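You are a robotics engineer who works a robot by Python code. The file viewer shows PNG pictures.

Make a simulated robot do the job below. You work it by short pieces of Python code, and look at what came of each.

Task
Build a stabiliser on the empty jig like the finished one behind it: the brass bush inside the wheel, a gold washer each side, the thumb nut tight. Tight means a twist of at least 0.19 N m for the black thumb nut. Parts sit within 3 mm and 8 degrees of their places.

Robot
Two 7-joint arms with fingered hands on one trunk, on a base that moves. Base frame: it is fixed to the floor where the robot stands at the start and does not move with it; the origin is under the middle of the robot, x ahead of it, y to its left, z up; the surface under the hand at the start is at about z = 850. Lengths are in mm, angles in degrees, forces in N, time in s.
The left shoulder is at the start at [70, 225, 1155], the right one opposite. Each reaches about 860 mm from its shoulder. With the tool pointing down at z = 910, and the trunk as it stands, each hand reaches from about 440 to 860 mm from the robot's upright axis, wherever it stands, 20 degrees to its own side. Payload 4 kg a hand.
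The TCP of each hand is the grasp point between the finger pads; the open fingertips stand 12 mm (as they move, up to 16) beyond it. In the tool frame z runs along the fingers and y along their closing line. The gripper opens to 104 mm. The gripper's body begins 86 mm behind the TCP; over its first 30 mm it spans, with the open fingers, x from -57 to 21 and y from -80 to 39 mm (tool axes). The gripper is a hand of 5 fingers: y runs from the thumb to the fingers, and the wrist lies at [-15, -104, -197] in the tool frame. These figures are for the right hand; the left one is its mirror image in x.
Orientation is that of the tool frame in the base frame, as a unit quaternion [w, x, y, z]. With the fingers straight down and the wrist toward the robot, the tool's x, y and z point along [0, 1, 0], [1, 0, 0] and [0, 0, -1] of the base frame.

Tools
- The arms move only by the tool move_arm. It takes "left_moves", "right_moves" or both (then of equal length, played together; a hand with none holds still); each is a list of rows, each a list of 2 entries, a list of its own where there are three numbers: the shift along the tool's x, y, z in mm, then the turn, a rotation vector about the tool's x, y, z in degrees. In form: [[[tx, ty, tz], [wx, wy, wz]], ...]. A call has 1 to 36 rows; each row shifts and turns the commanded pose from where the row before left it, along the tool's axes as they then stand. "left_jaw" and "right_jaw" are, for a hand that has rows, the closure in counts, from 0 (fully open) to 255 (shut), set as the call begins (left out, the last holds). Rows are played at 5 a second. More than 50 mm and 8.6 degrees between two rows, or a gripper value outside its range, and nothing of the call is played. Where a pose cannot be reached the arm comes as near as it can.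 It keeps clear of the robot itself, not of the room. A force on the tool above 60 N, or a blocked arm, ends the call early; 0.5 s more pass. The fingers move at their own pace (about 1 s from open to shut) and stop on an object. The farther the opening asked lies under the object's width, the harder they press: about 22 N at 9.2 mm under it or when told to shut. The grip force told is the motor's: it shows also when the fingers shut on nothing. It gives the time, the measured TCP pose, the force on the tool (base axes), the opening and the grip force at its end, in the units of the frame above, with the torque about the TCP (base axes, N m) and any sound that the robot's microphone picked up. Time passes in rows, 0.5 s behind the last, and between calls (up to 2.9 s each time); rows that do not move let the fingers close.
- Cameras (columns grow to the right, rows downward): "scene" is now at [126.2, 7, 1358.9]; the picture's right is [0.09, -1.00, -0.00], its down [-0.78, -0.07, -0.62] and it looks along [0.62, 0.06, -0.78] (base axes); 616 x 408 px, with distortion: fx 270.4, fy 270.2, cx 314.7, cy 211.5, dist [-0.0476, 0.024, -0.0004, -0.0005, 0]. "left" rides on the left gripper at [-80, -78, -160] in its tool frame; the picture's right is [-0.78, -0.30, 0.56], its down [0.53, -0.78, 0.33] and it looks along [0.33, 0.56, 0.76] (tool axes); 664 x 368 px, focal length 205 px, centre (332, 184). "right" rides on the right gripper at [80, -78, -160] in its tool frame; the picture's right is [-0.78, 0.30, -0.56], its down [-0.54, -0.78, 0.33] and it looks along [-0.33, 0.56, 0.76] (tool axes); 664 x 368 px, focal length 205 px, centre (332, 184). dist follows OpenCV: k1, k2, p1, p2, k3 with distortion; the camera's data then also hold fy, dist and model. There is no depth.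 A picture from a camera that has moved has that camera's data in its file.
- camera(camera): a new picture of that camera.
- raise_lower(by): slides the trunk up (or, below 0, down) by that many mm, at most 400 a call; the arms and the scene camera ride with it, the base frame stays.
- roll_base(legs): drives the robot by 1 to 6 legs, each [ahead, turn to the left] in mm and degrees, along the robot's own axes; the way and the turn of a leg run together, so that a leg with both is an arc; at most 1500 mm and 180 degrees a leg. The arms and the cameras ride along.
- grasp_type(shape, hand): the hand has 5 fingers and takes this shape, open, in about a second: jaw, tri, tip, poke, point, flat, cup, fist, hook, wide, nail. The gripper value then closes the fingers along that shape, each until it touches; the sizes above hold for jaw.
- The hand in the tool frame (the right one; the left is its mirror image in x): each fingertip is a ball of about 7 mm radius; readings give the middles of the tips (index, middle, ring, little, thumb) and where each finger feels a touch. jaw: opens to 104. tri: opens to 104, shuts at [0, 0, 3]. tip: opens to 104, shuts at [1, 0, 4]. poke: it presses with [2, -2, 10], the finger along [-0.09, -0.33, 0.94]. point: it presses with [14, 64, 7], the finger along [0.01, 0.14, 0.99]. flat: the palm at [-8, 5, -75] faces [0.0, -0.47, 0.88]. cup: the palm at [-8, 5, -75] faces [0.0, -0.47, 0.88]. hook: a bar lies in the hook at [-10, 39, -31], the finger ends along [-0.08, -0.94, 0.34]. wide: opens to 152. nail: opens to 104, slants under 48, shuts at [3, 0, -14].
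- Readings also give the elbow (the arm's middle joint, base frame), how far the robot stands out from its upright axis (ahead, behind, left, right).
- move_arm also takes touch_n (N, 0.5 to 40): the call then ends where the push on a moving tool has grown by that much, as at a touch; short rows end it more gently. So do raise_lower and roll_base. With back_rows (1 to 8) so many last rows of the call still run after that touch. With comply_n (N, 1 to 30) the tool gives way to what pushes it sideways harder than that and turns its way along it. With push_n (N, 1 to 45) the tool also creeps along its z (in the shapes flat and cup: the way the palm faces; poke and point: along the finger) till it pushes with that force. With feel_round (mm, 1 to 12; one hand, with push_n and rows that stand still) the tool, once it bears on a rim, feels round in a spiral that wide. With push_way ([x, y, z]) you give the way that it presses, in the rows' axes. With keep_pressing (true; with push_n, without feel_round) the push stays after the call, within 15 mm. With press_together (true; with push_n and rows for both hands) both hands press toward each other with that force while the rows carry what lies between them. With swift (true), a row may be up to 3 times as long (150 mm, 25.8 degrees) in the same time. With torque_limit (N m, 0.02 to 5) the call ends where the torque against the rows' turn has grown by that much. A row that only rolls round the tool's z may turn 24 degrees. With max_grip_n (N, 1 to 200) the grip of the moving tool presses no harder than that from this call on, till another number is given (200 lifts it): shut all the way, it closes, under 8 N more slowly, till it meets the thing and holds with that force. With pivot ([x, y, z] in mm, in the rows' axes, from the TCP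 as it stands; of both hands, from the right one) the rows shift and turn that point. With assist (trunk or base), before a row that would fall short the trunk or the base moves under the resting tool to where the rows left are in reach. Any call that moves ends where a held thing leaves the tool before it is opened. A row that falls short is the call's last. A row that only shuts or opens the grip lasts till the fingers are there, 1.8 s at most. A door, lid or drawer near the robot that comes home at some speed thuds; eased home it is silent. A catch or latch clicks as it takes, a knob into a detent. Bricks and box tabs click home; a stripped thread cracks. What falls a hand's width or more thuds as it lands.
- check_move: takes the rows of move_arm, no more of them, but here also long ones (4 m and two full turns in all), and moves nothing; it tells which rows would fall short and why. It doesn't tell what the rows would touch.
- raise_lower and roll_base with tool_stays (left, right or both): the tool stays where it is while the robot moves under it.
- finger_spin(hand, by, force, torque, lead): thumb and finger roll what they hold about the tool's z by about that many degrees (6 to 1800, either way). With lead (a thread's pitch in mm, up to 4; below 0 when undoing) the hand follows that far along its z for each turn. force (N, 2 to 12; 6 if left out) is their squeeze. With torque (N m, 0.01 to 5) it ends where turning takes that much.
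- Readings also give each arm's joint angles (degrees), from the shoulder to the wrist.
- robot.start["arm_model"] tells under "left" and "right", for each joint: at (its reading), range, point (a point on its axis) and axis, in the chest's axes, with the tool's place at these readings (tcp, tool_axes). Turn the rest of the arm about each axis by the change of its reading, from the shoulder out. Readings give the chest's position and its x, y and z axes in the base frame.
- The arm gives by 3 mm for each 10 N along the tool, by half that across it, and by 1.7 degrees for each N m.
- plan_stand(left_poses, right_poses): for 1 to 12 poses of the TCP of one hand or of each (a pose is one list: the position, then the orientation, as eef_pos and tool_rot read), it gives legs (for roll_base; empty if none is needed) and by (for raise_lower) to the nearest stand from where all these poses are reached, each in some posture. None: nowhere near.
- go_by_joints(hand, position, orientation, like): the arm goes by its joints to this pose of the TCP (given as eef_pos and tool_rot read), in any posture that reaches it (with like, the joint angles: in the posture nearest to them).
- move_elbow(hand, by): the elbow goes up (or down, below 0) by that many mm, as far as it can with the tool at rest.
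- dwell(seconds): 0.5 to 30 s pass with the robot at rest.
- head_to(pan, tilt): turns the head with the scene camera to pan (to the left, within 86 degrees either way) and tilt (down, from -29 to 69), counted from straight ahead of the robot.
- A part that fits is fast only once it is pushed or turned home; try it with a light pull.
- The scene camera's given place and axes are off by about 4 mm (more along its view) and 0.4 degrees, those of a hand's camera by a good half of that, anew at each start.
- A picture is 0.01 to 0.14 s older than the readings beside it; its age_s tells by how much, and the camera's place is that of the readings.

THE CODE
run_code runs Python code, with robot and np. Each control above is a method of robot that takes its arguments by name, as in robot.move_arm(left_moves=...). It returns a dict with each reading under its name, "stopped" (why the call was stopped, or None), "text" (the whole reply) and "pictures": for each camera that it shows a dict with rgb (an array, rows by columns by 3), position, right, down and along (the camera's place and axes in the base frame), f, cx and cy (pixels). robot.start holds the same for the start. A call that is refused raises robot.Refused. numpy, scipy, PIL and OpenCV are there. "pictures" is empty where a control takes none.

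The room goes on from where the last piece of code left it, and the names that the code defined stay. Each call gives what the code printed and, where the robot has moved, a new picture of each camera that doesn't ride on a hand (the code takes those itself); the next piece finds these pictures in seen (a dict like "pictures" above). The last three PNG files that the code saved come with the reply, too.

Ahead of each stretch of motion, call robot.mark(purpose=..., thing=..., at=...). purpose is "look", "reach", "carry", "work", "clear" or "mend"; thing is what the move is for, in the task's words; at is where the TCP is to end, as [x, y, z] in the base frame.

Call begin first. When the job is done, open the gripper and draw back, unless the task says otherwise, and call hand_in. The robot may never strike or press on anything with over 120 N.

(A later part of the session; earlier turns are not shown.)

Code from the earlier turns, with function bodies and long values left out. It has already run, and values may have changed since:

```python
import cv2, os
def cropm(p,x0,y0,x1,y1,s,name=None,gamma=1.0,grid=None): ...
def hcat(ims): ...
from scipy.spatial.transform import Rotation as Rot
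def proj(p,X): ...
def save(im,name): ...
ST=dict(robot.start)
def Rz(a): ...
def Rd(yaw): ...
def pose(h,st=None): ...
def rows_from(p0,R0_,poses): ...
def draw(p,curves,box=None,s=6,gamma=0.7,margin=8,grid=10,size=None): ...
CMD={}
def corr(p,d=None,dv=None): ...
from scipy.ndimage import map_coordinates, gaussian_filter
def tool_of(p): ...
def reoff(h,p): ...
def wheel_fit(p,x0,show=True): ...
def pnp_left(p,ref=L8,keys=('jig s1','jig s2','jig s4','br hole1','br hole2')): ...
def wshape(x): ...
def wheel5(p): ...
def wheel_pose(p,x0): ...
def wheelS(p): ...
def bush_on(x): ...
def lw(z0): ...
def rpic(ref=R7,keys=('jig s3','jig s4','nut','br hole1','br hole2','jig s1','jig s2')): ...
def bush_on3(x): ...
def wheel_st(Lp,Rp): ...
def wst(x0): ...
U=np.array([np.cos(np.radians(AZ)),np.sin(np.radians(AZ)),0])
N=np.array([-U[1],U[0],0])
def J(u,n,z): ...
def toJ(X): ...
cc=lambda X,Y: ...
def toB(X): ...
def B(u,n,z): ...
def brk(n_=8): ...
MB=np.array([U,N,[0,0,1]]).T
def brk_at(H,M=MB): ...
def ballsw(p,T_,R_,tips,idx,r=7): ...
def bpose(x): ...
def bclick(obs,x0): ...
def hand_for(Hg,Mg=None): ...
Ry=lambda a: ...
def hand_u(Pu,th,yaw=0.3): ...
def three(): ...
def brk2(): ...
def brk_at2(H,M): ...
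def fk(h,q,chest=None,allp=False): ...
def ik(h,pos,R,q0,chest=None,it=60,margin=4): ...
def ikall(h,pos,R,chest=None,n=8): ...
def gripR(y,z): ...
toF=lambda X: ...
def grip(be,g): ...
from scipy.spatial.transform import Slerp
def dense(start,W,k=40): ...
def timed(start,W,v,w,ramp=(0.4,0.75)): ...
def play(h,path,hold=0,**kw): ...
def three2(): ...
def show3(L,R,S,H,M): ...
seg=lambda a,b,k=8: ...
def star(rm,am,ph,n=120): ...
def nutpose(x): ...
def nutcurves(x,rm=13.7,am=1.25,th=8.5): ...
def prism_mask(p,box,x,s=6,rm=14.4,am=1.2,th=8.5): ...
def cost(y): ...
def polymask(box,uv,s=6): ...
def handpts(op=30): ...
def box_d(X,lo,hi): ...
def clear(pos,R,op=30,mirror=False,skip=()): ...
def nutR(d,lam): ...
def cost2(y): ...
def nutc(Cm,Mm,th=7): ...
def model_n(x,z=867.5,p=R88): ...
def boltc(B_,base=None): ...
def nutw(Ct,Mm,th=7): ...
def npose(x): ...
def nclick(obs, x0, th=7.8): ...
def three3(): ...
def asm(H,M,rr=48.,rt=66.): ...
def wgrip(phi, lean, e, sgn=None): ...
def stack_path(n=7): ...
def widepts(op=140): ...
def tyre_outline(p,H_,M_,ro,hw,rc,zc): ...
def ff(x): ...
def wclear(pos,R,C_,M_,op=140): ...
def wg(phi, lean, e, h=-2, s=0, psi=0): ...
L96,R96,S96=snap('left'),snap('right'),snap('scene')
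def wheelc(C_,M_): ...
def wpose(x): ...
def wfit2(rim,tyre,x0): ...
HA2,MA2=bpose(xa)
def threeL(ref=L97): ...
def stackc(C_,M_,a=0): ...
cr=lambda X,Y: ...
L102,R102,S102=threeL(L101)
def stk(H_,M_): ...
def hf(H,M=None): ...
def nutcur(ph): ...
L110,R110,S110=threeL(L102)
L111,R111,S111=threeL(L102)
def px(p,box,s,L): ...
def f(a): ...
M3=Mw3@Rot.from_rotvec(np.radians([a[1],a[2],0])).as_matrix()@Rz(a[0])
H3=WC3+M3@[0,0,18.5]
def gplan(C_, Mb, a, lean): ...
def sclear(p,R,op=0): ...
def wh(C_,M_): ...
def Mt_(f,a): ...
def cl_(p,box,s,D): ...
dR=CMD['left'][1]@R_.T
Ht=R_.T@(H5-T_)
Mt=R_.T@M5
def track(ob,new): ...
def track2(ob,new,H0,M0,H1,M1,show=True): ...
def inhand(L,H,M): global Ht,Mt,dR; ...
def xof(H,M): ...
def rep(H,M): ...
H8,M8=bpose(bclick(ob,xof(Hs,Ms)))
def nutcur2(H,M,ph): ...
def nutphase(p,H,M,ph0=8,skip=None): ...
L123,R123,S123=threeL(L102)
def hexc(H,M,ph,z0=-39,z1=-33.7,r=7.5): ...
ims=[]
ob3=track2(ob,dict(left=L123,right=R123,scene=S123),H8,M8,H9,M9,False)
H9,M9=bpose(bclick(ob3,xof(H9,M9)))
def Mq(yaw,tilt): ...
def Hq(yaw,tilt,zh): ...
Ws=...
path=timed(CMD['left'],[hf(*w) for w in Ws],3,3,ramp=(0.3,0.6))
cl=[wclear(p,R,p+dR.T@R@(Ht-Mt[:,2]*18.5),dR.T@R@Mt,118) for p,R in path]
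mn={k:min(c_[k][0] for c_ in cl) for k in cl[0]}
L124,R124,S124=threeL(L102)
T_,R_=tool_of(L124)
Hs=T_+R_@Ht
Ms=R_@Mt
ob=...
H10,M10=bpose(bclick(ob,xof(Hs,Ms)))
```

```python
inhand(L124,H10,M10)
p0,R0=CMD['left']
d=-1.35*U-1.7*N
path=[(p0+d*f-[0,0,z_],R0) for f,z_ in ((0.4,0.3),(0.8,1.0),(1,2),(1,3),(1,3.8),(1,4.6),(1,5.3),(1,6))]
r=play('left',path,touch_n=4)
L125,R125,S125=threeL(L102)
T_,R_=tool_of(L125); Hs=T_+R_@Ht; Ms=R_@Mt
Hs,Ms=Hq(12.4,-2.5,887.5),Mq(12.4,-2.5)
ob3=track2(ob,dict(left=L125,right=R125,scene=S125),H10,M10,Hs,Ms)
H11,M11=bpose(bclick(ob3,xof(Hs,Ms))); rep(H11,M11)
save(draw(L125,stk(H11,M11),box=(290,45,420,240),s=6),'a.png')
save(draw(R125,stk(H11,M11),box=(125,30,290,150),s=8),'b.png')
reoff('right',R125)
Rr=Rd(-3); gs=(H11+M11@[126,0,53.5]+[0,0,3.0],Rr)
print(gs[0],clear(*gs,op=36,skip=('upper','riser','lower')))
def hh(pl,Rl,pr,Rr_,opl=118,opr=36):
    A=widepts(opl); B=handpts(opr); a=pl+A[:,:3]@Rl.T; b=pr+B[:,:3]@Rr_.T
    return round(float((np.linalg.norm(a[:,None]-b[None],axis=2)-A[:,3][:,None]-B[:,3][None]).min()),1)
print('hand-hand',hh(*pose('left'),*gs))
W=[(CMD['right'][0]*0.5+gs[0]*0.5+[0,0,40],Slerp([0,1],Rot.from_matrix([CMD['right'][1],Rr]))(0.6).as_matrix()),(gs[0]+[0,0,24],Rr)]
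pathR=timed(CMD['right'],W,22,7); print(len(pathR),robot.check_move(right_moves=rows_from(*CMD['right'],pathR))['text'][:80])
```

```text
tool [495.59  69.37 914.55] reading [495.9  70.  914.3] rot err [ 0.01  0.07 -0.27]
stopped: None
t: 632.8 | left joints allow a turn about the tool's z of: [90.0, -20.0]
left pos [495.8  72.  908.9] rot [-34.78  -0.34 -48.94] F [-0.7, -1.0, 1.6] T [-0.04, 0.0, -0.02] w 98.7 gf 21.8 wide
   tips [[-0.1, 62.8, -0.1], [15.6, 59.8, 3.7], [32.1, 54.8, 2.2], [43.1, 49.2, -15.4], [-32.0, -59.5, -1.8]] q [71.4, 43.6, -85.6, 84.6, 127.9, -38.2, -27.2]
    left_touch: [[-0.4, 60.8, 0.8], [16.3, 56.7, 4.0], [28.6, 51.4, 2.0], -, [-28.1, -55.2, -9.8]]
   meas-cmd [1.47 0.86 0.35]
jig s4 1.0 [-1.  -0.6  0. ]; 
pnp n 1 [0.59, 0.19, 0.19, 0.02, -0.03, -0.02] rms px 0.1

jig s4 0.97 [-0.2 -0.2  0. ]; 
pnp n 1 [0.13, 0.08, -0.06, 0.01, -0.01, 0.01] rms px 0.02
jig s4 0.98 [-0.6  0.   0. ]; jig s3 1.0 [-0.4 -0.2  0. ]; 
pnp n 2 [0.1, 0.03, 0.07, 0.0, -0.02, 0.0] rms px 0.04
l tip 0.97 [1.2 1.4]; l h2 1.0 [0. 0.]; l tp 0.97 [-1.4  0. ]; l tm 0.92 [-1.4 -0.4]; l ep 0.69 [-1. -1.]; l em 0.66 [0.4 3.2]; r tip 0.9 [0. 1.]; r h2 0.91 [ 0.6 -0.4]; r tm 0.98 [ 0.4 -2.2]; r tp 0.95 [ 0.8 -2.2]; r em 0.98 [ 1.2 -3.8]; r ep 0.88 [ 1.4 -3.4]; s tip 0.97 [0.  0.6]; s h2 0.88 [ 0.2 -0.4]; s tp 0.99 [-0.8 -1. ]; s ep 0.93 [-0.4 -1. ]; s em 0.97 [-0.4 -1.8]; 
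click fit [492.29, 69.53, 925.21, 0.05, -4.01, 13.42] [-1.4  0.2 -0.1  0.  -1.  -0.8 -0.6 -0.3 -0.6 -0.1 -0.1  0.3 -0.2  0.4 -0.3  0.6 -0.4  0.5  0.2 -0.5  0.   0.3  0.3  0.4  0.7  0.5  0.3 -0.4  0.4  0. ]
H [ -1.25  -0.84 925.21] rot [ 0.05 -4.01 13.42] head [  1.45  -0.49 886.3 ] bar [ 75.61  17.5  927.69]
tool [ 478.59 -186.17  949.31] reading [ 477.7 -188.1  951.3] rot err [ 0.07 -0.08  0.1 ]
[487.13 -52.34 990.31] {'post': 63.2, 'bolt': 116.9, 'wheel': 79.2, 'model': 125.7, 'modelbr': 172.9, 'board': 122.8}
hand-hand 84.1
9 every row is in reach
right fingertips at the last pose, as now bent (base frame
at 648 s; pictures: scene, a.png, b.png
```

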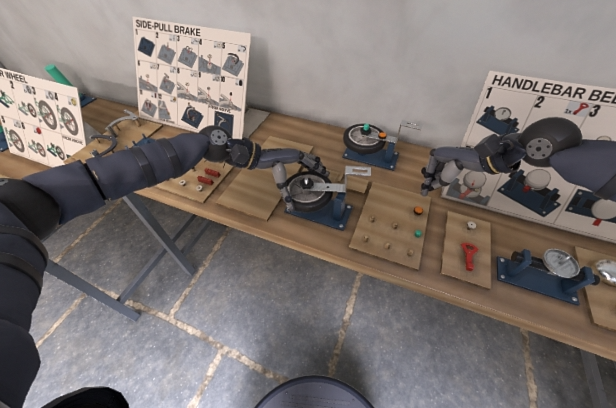

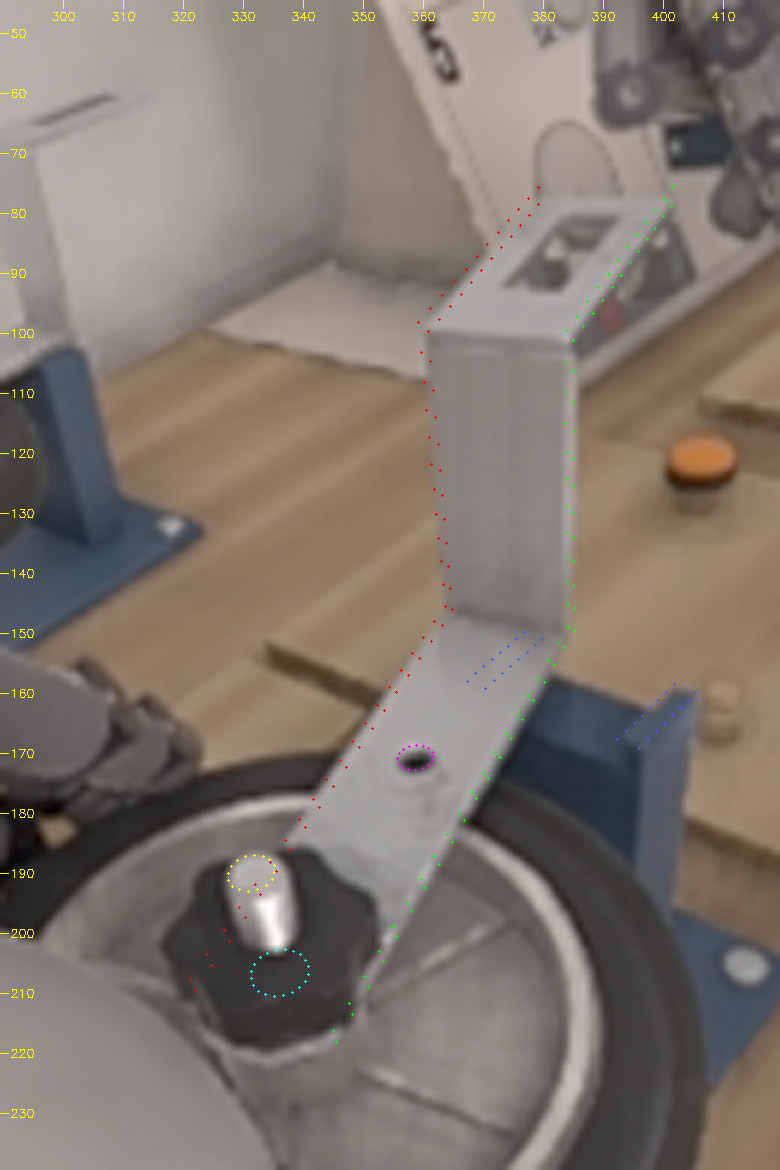

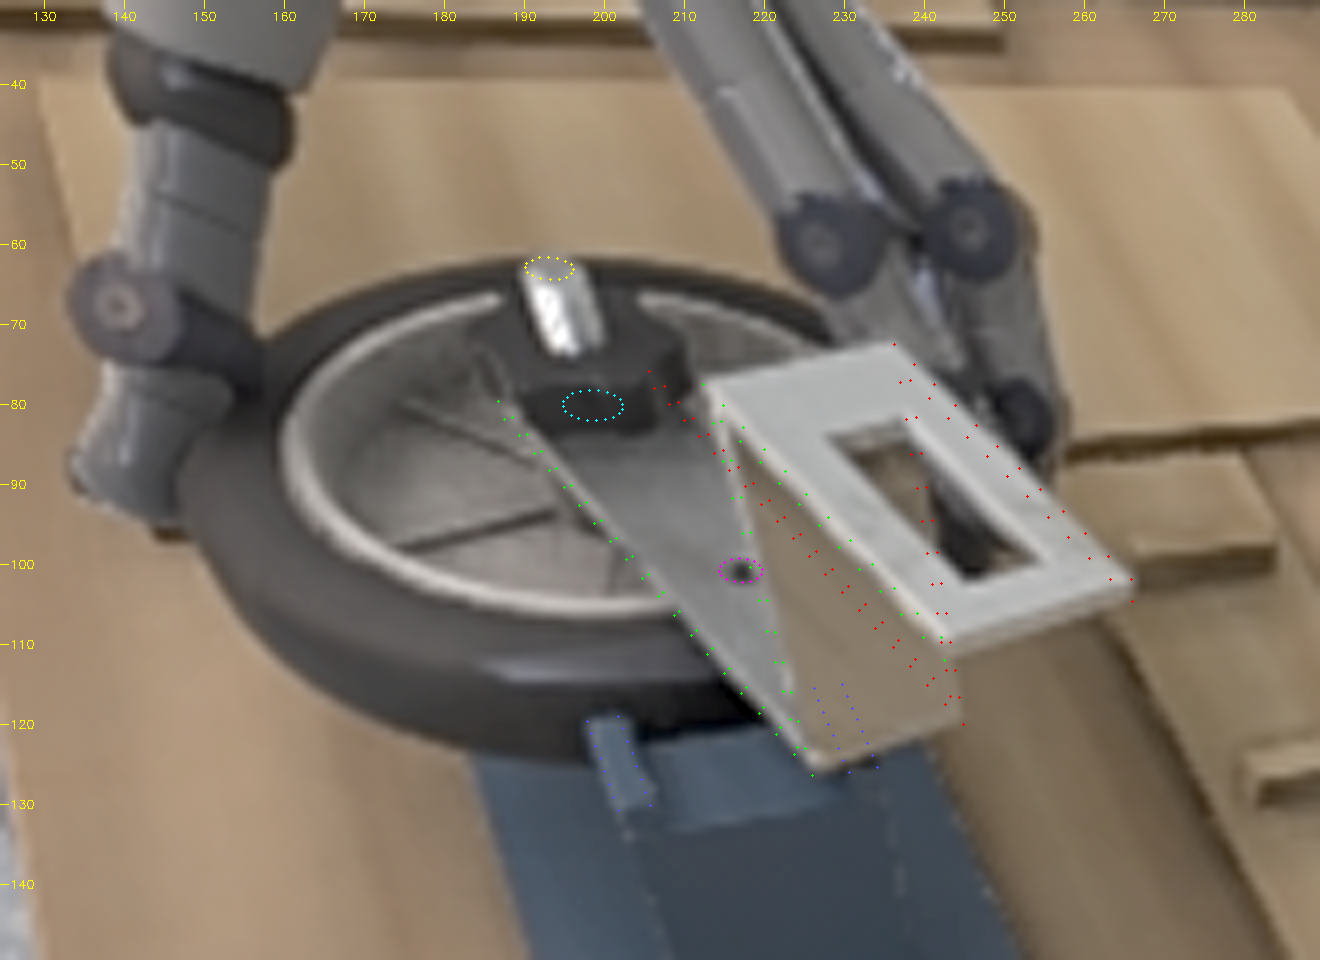

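```python
robot.mark(purpose='mend',thing='bracket (turn it so the bolt head drops into the pocket)',at=list(map(float,gs[0])))
cl=[clear(p,R,op=38,skip=('upper','riser','lower')) for p,R in pathR]; mn={k:min(c_[k] for c_ in cl) for k in cl[0]}; print(mn,min(hh(*pose('left'),p,R) for p,R in pathR))
def bclear(p,R,H,M,op=38,mirror=False):
    S_=handpts(op)
    if mirror: S_[:,0]*=-1
    Xs=(p+S_[:,:3]@R.T-H)@M
    return {k:round(float((box_d(Xs,lo,hi)-S_[:,3]).min()),1) for k,(lo,hi) in {'upper':([88,-12,52],[140.5,12,55]),'riser':([88,-12,-3],[91,12,55])}.items()}
bc=[min(bclear(p,R,H11,M11).values()) for p,R in pathR]; print(bc)
assert min(bc)>6 and min(mn.values())>15
r=play('right',pathR,right_jaw=160)
L126,R126,S126=threeL(L102)
print(tool_of(R126)[0],pathR[-1][0])
save(draw(R126,stk(H11,M11),box=(150,100,420,330),s=5),'b.png')
save(draw(L126,stk(H11,M11),box=(290,20,450,240),s=5),'a.png')
```

```text
{'post': 84.9, 'bolt': 127.2, 'wheel': 99.5, 'model': 120.0, 'modelbr': 125.8, 'board': 87.9} 97.7
[92.8, 81.0, 67.2, 54.0, 43.2, 27.5, 17.4, 17.9, 19.1]
stopped: None
t: 651.0 | right joints allow a turn about the tool's z of: [300.0, -50.0]
right pos [ 486.1  -52.4 1016.9] rot [-0.16 -0.32 -2.75] F [-0.5, -0.2, -0.1] T [0.01, -0.01, 0.03] w 40.3 gf 0.1 tip
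   tips [[0.3, 26.1, 3.6], [-8.3, -3.6, -46.4], [-24.2, -7.3, -56.3], [-36.0, -7.9, -61.6], [-0.2, -28.3, 2.7]] q [99.6, 28.1, -93.0, 107.0, -118.6, 84.1, -96.3]
   meas-cmd [-1.03 -0.06  2.59]
jig s4 0.97 [-0.6 -0.2  0. ]; 
pnp n 1 [0.37, 0.11, 0.01, 0.01, -0.02, 0.0] rms px 0.06

jig s4 0.98 [-0.2  0.   0. ]; 
pnp n 1 [0.13, 0.0, 0.0, -0.0, -0.01, 0.01] rms px 0.02
jig s4 0.99 [-0.4  0.   0. ]; jig s3 0.98 [-0.4  0.   0. ]; 
pnp n 2 [0.08, 0.0, 0.06, 0.0, -0.01, 0.0] rms px 0.02
[ 485.9   -52.64 1015.47] [ 487.13  -52.34 1014.31]
at 651 s; pictures: scene, b.png, a.png
```

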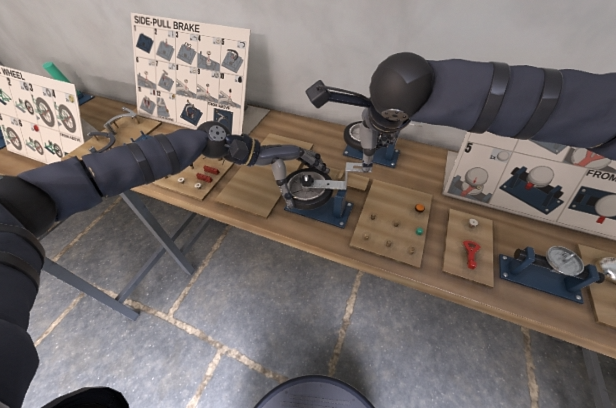

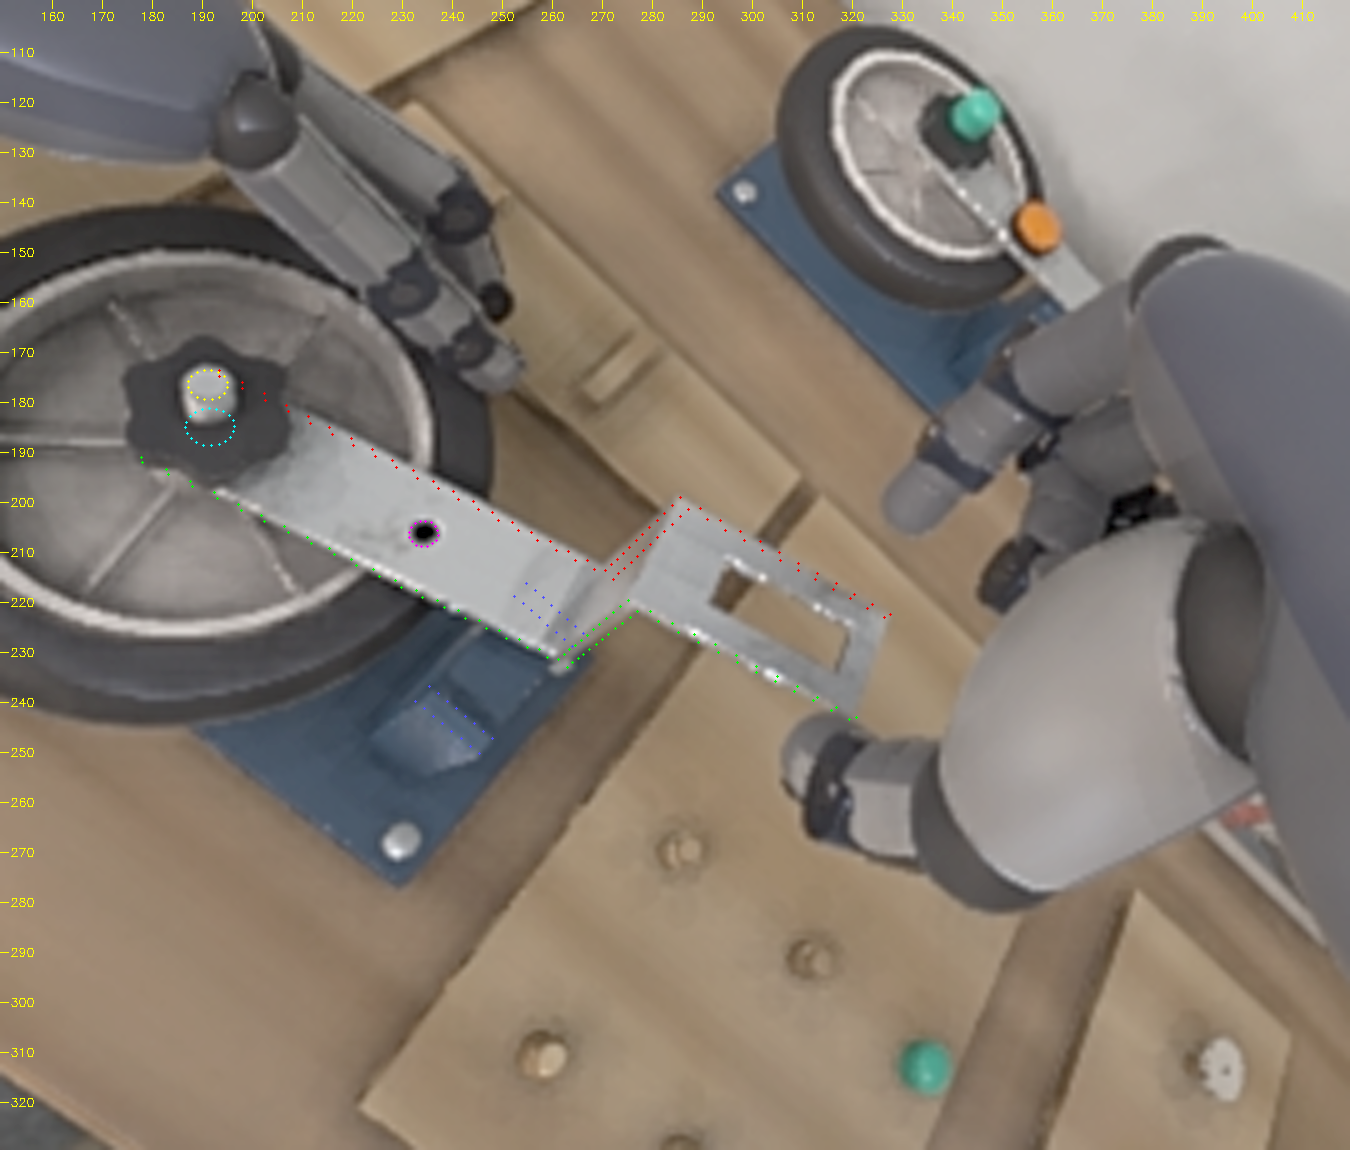

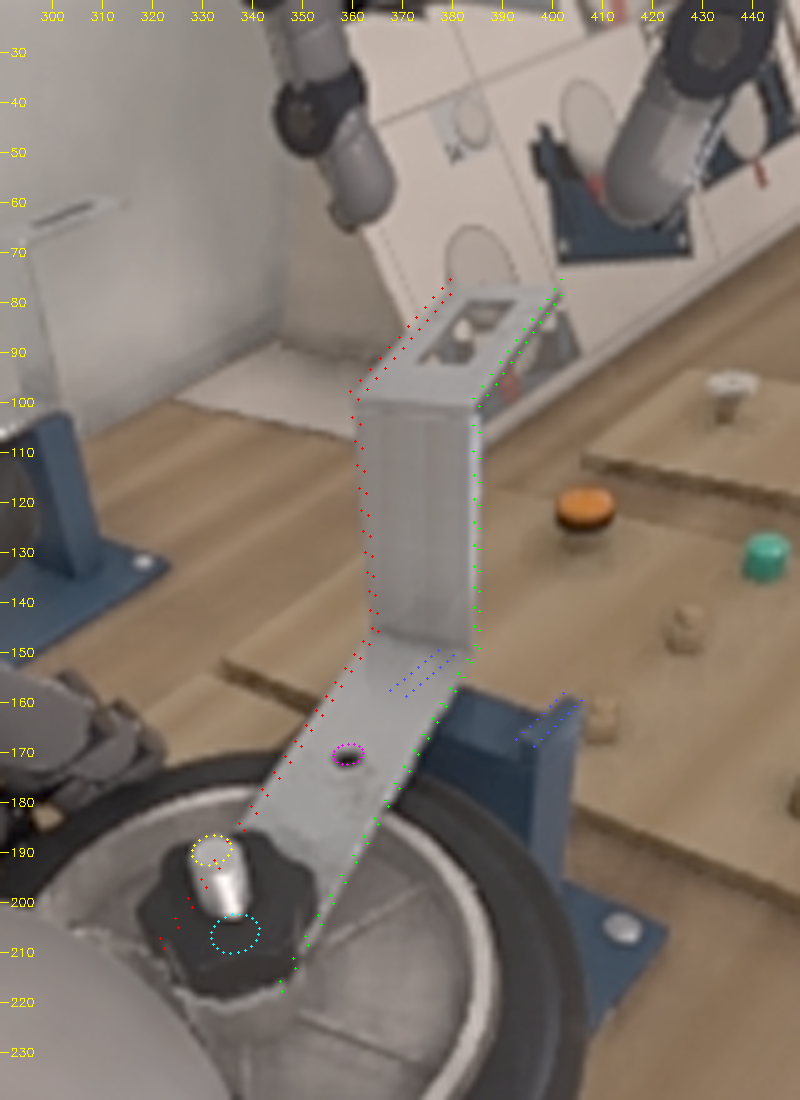

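```python
ob=cl_(L126,(290,20),5,dict(tip=(214,851),h2=(347,757),tp=(354,398),tm=(475,402),em=(559,288)))\
  +cl_(R126,(150,100),5,dict(tip=(208,384),h2=(424,532),tp=(681,497),tm=(628,602),ep=(888,617),em=(854,717)))
H12,M12=bpose(bclick(ob,xof(H11,M11))); rep(H12,M12)
print(ST['left_force'],ST['left_fingertips'])
save(draw(S126,stk(H12,M12),size=900),'c.png')
save(draw(R126,stk(H12,M12)+wheelc(H12-M12[:,2]*18.5,M12),box=(110,130,340,260),s=6),'b.png')
print(toJ(H12+M12@[126,0,53.5]))
for nm,p in (('R126',R126),): nutphase(p,H12,M12)
```

```text
click fit [492.44, 69.8, 925.21, 0.67, -3.28, 13.8] [-0.3 -0.1 -0.2  0.5 -0.5 -0.5 -0.1  0.3  0.3 -0.1 -0.1  0.2 -0.2  0.3 -0.2  0.5  0.2  0.2  0.2 -0.4  0.1  0.1]
H [ -1.55  -0.77 925.21] rot [ 0.67 -3.28 13.8 ] head [  0.61  -0.05 886.28] bar [ 75.21  18.1  926.81]
[-0.9, -1.7, -0.4] [[1.8, 63.8, 0.2], [17.7, 59.5, 4.3], [32.2, 56.3, 1.4], [43.1, 49.2, -15.4], [-32.6, -57.6, -2.0]]
[117.65  28.25 985.94]
[ 0.02  0.79  6.93 14.39] rms 0.206 1644
at 651 s; pictures: c.png, b.png
```

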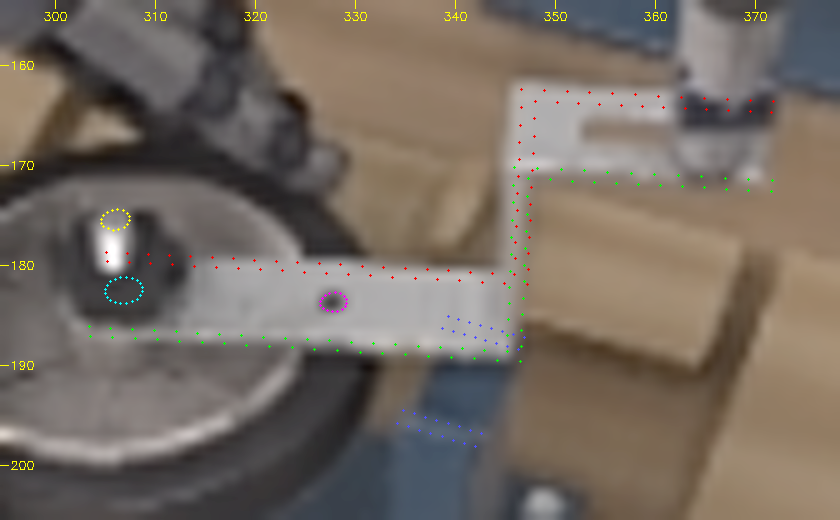

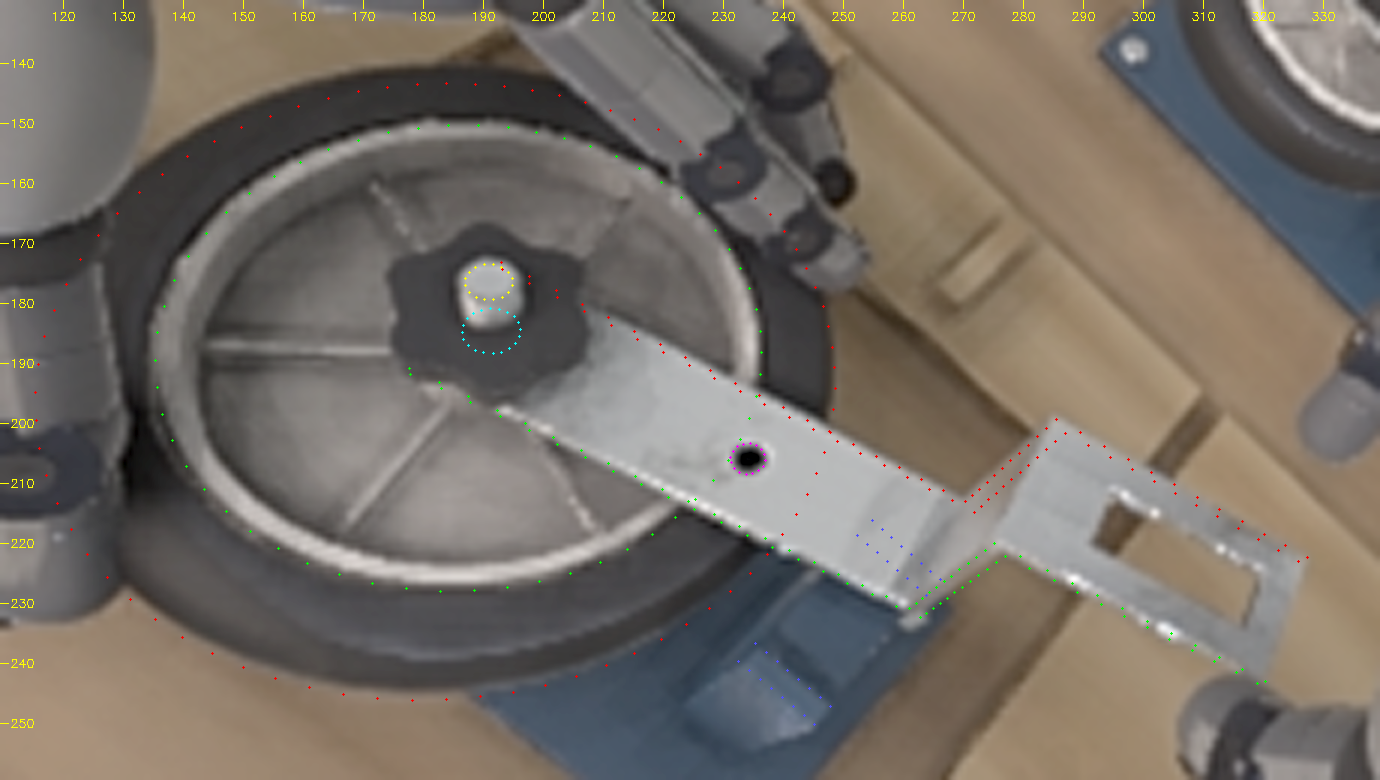

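```python
reoff('right',R126)
def flat(yaw,tilt=-3.3,zh=886.3,u=126): return Hq(yaw,tilt,zh)+Mq(yaw,tilt)@[u,0,53.5]
def rp(yaw,dz=0): 
    R=Rd(-3+(yaw-13.8)*0.5); return flat(yaw)+[0,0,dz]-R@[0,-1.1,3.0],R
gapdeg=np.degrees(4.0/126)
path=timed(CMD['right'],[rp(13.8,-0.5)],7,4)
r=play('right',path,right_jaw=180,touch_n=3)
if not r['stopped']:
    tp=np.array(ST['right_fingertips'],float); gap=(tp[0,1]-tp[4,1]-14-24)/2; gapdeg=np.degrees(gap/126); print('gap',gap)
    r=play('right',[rp(y_,-0.5) for y_ in np.linspace(13.8,20+gapdeg,9)[1:]],touch_n=3)
L127,R127,S127=threeL(L102)
Hs,Ms=Hq(20,-3.3,886.3),Mq(20,-3.3)
save(draw(R127,stk(Hs,Ms),box=(150,130,380,290),s=6),'b.png')
save(draw(L127,stk(Hs,Ms),box=(290,40,420,240),s=6),'a.png')
print(ST['left_force'])
```

```text
tool [ 485.9   -52.64 1015.47] reading [ 486.1  -52.4 1016.9] rot err [-0.12 -0.45  0.12]
stopped: None
t: 652.6 | right joints allow a turn about the tool's z of: [300.0, -50.0]
right pos [488.8 -53.2 989.3] rot [-0.08 -0.41 -2.75] F [0.2, 0.1, 0.1] T [0.01, -0.02, 0.04] w 30.0 gf 0.1 tip
   tips [[0.9, 22.7, 4.8], [-9.2, -3.7, -47.7], [-24.2, -7.3, -56.3], [-36.1, -7.9, -62.3], [0.0, -23.2, 2.9]] q [97.0, 28.1, -94.8, 106.9, -121.8, 82.1, -95.1]
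   meas-cmd [-0.33 -0.87  0.9 ]
gap 3.9499999999999993
stopped: None
t: 655.5 | right joints allow a turn about the tool's z of: [140.0, -50.0]
right pos [507.8 -53.5 990. ] rot [-0.08 -0.24  0.97] F [0.6, 0.4, 0.8] T [0.02, 0.03, 0.0] w 30.1 gf 0.1 tip
   tips [[1.3, 22.7, 5.2], [-9.6, -3.8, -46.7], [-25.1, -6.5, -54.5], [-36.1, -7.9, -62.3], [0.0, -23.2, 2.9]] q [96.5, 28.1, -94.7, 103.1, -121.3, 77.9, -101.5]
   meas-cmd [ 1.88 -1.76  1.6 ]
jig s4 0.97 [-0.8  0.2  0. ]; 
pnp n 1 [0.56, -0.13, 0.03, -0.01, -0.03, 0.0] rms px 0.06

jig s4 0.97 [ 1.  -1.2  0. ]; 
pnp n 1 [-0.68, 0.43, -0.38, 0.03, 0.03, -0.02] rms px 0.12
jig s2 0.87 [-1.2  0.   0. ]; jig s4 0.98 [-0.2 -0.2  0. ]; jig s3 0.98 [ 0.2 -1.   0. ]; 
pnp n 3 [0.12, 0.09, -0.0, 0.02, -0.01, -0.0] rms px 0.19
[4.9, -3.0, 11.6]
at 655 s; pictures: scene, b.png, a.png
```

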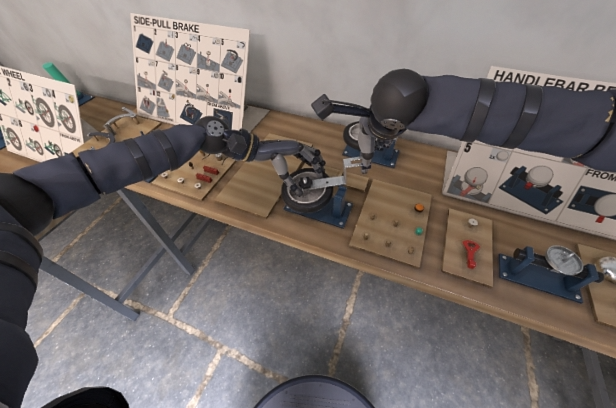

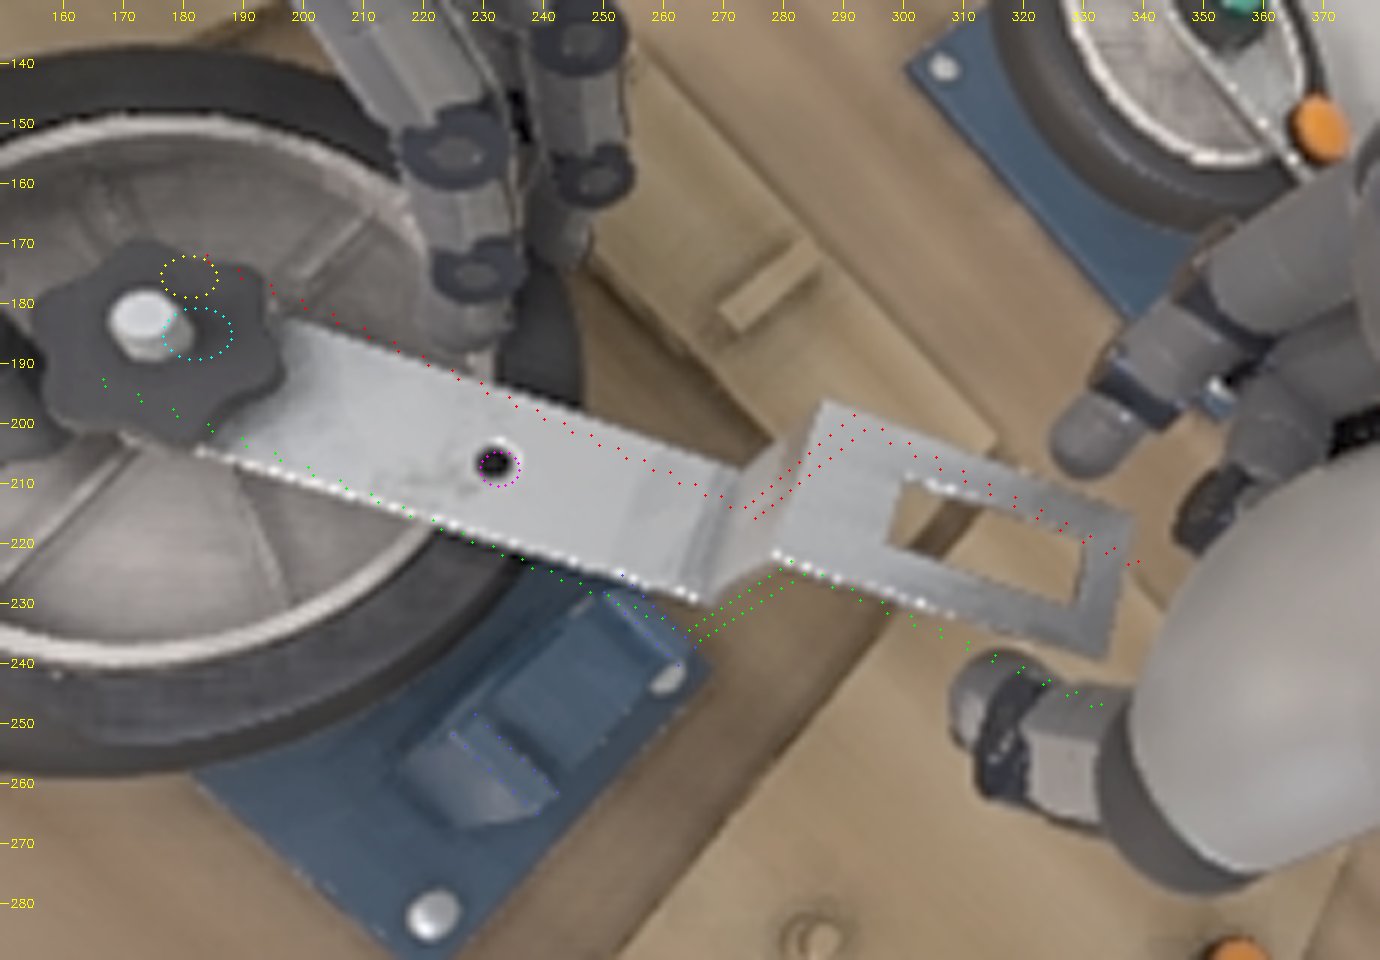

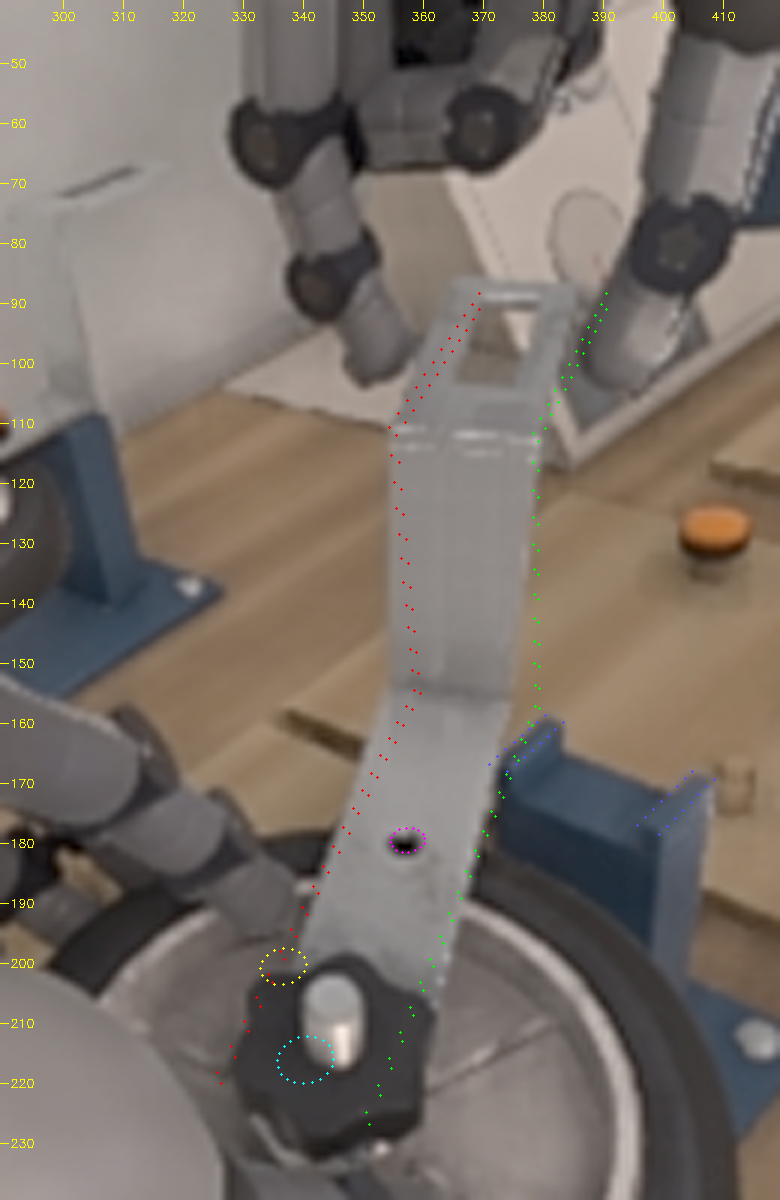

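```python
print(ST['text'])
L128,R128,S128=threeL(L102)
save(cropm(R128,60,90,380,300,4,None,0.6,20),'b.png')
save(cropm(L128,250,60,450,320,4,None,0.6,20),'a.png')
save(cropm(S128,270,140,385,232,10,None,0.6,10),'c.png')
```

```text
t: 655.5
left_eef_pos: [498.1, 71.6, 918.6]
left_tool_rot: [0.21, 0.899, 0.326, -0.203]
left_force: [4.9, -3.0, 11.6]
left_ft_torque: [0.16, -0.03, -0.04]
left_grip_width: 88.4
left_grip_force: 21.6
left_shape: wide
left_fingertips: [[-6.2, 35.2, 5.7], [12.8, 53.0, 3.4], [28.9, 47.8, 0.9], [41.8, 45.7, -14.1], [-8.3, -25.5, 5.3]]
left_touch: [[-3.5, 35.2, 9.2], -, -, -, -]
left_joint angles: [73.5, 44.2, -85.5, 85.4, 127.9, -38.8, -25.1]
left_elbow: [242.8, 440.5, 1098.8]
right_eef_pos: [507.8, -53.5, 990.0]
right_tool_rot: [0.002, 0.701, 0.713, 0.001]
right_force: [0.6, 0.4, 0.8]
right_ft_torque: [0.02, 0.03, 0.0]
right_grip_width: 30.1
right_grip_force: 0.1
right_shape: tip
right_fingertips: [[1.3, 22.7, 5.2], [-9.6, -3.8, -46.7], [-25.1, -6.5, -54.5], [-36.1, -7.9, -62.3], [0.0, -23.2, 2.9]]
right_joint angles: [96.5, 28.1, -94.7, 103.1, -121.3, 77.9, -101.5]
right_elbow: [298.1, -364.3, 1199.4]
right joints allow a turn about the tool's z of: [140.0, -50.0]
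trunk travel left (down, up): [-664.0, 276.0]
robot x, y, heading: [-64.6, 2.2, -0.2]
stands out: [647.0, 270.0, 510.0, 426.0]
chest position: [-68.6, -1.1, 1167.3]
chest axes: [[1.0, 0.0008, 0.0001], [-0.0008, 1.0, 0.0009], [-0.0001, -0.0009, 1.0]]
head pan, tilt: [5.3, 51.6]
jig s4 0.97 [-0.8  0.2  0. ]; 
pnp n 1 [0.56, -0.13, 0.03, -0.01, -0.03, 0.0] rms px 0.06

jig s4 0.97 [ 1.  -1.2  0. ]; 
pnp n 1 [-0.68, 0.43, -0.38, 0.03, 0.03, -0.02] rms px 0.12
jig s2 0.87 [-1.2  0.   0. ]; jig s4 0.98 [-0.2 -0.2  0. ]; jig s3 0.98 [ 0. -1.  0.]; 
pnp n 3 [0.13, 0.09, 0.01, 0.02, -0.02, 0.0] rms px 0.18
at 655 s; pictures: b.png, a.png, c.png
```

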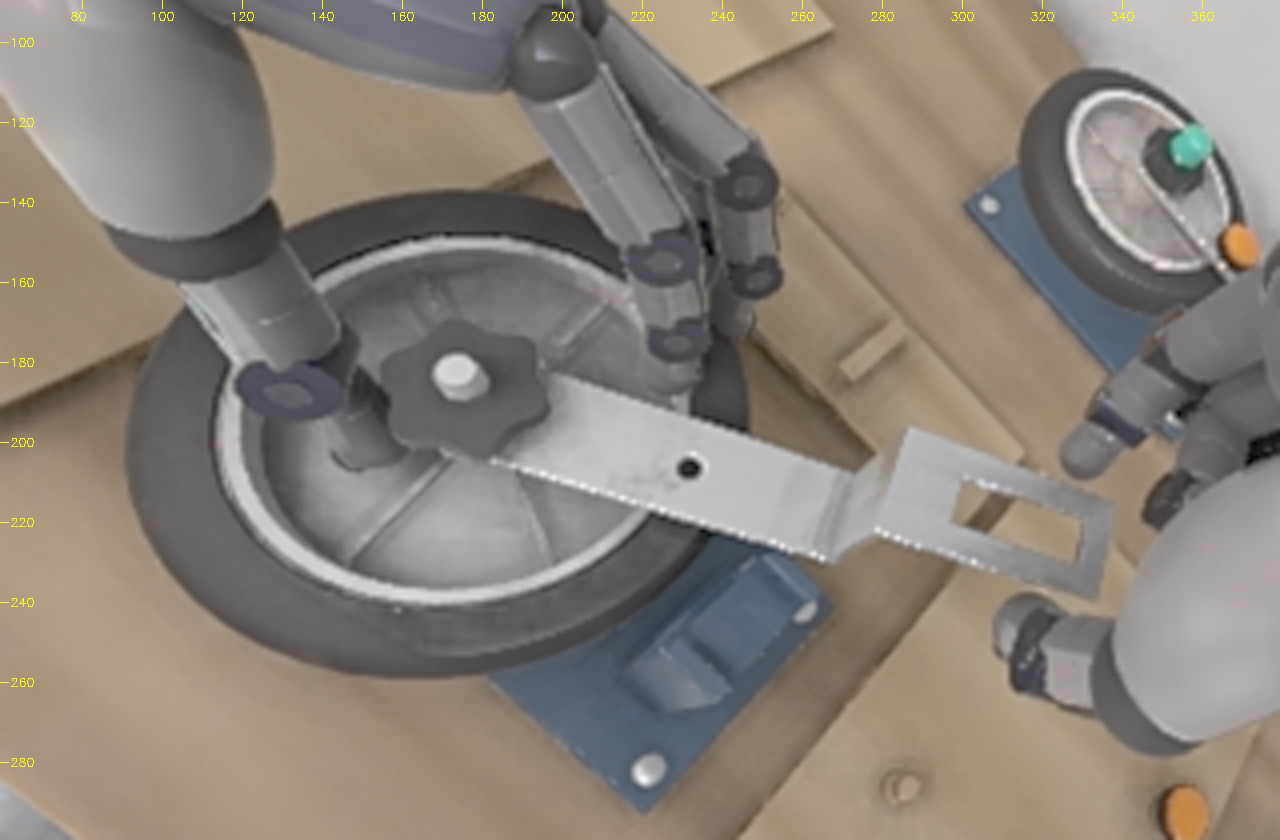

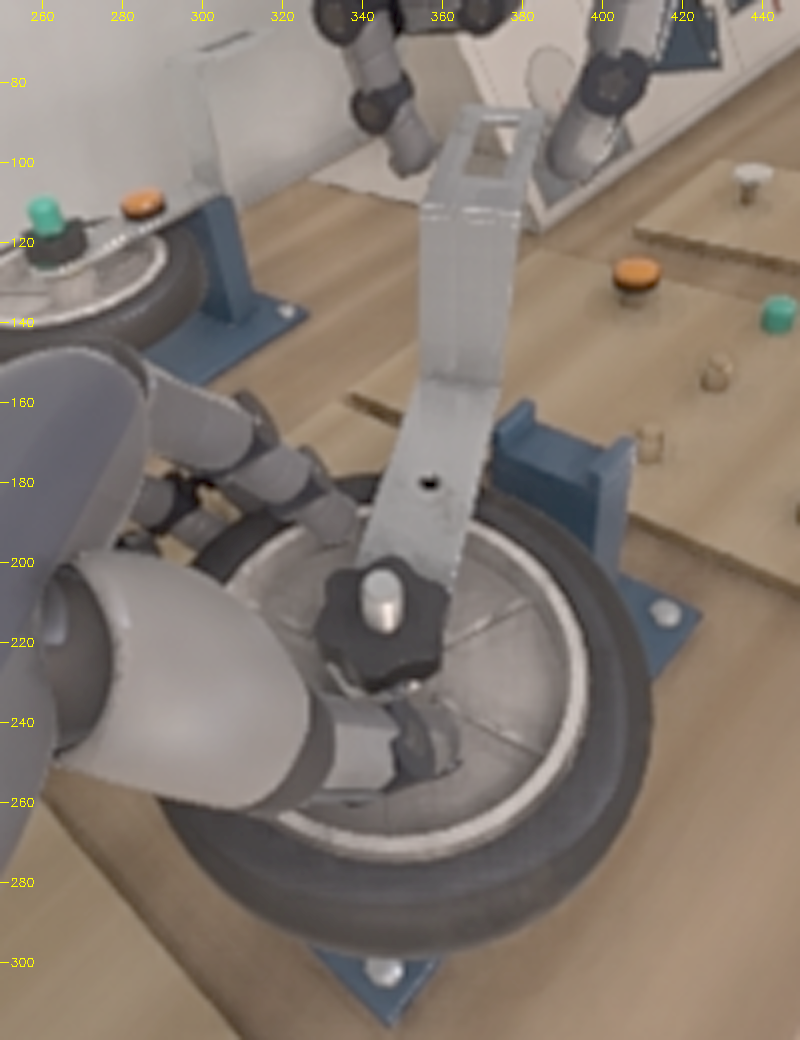

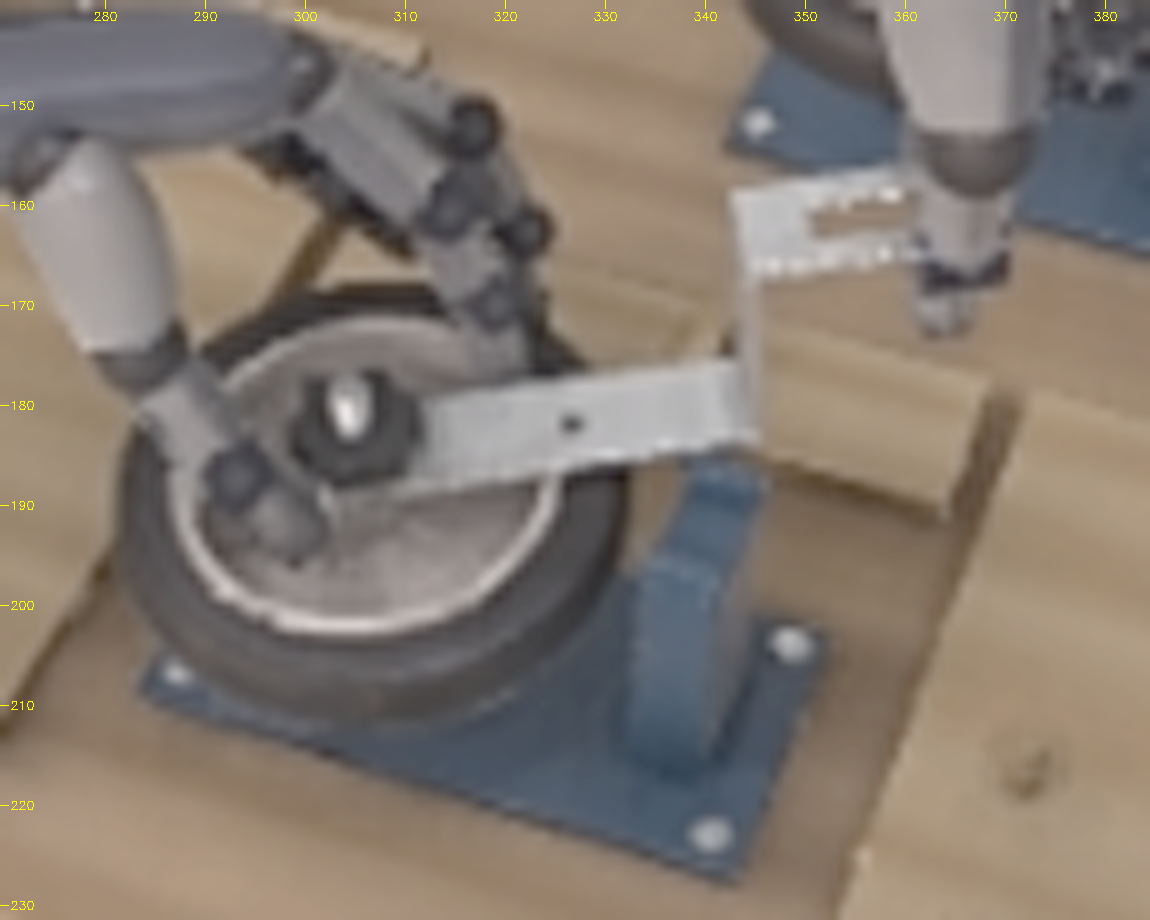

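```python
ob=cl_(L127,(290,40),6,dict(tip=(333,993),h2=(404,844),tp=(390,430),tm=(543,438),ep=(457,277),em=(580,281)))\
  +cl_(R127,(150,130),6,dict(tip=(143,316),h2=(494,462),tp=(822,399),tm=(772,556),ep=(1134,513),em=(1107,662)))\
  +cl_(S128,(270,140),10,dict(tip=(347,392),h2=(571,424),tp=(733,188)))
H13,M13=bpose(bclick(ob,xof(Hq(25,-4,886),Mq(25,-4)))); rep(H13,M13)
print('axis J',MB.T@M13[:,2],'yaw',np.degrees(np.arctan2(*(MB.T@M13[:,0])[[1,0]])))
rim=px(R128,(60,90),4,[(228,420),(250,505),(330,570),(440,600),(550,582),(630,525),(310,292),(400,252),(490,242),(570,262)])+px(L128,(250,60),4,[(480,527),(550,590),(580,680),(555,770),(480,835),(390,853),(310,835),(240,570),(290,520)])
tyre=px(R128,(60,90),4,[(126,450),(150,545),(230,630),(330,670),(440,678),(560,645),(150,360),(380,200),(470,190),(560,200)])+px(L128,(250,60),4,[(570,530),(630,620),(652,730),(620,840),(540,920),(420,955),(300,935),(200,865)])
x=wfit2(rim,tyre,list(H13-M13[:,2]*18.5)+[0,-5])
WC6,Mw6=wpose(x); print('wheel',toJ(WC6),'axis J',MB.T@Mw6[:,2],'H in wheel',(H13-WC6)@Mw6)
T_,R_=tool_of(L128); print('tool',T_); tp=np.array(ST['left_fingertips'],float)
for t in tp: X=(T_+R_@t-WC6)@Mw6; print(np.round(toJ(T_+R_@t),1),'r',round(np.hypot(X[0],X[1]),1),'z',round(X[2],1))
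cv_=wheelc(WC6,Mw6)+stk(H13,M13)
save(draw(R128,cv_,box=(80,120,350,280),s=5),'b.png')
save(draw(L128,cv_,box=(280,70,430,310),s=5),'a.png')
```

```text
click fit [487.7, 71.01, 923.03, 7.16, -4.8, 26.58] [-0.5  1.1 -0.3  0.6 -0.7 -0.9 -1.  -0.1 -1.6 -0.5 -0.2  0.  -0.3  0.3 -0.2  0.3  0.7  0.3  0.2  0.8  0.4  0.2 -0.3  0.6  0.  -0.1 -0.1  0.1 -0.   0.5]
H [ -1.4   -5.66 923.03] rot [ 7.16 -4.8  26.58] head [  0.63  -0.23 884.46] bar [ 69.15  29.57 928.66]
axis J [-0.05 -0.14  0.99] yaw 26.314882736305336
[489.32  68.94 905.9   -4.98  -8.41] [-1.4 -1.  -0.8 -0.1  0.5  2.3 -0.9  0.  -0.3 -0.9 -1.9  0.2  0.3 -0.1  0.5  1.9  2.3  1.9 -0.3 -0.8 -1.6  0.1  1.   0.  -0.6 -0.8 -0.2 -0.6 -0.1 -0.8 -0.5
  0.3  0.9  0.9  0.7 -0.2  2.1]
wheel [  0.14  -3.52 905.9 ] axis J [-0.04 -0.16  0.99] H in wheel [ 0.91  0.57 17.29]
tool [497.92  70.7  918.96]
[ 20.6  29.9 926. ] r 42.0 z 13.4
[ 15.1  55.3 922.8] r 62.7 z 6.3
[  0.3  59.9 915.5] r 64.1 z -0.9
[-17.7  66.2 921. ] r 73.4 z 4.2
[ -7.8 -22.  912.4] r 18.7 z 9.8
at 655 s; pictures: b.png, a.png
```

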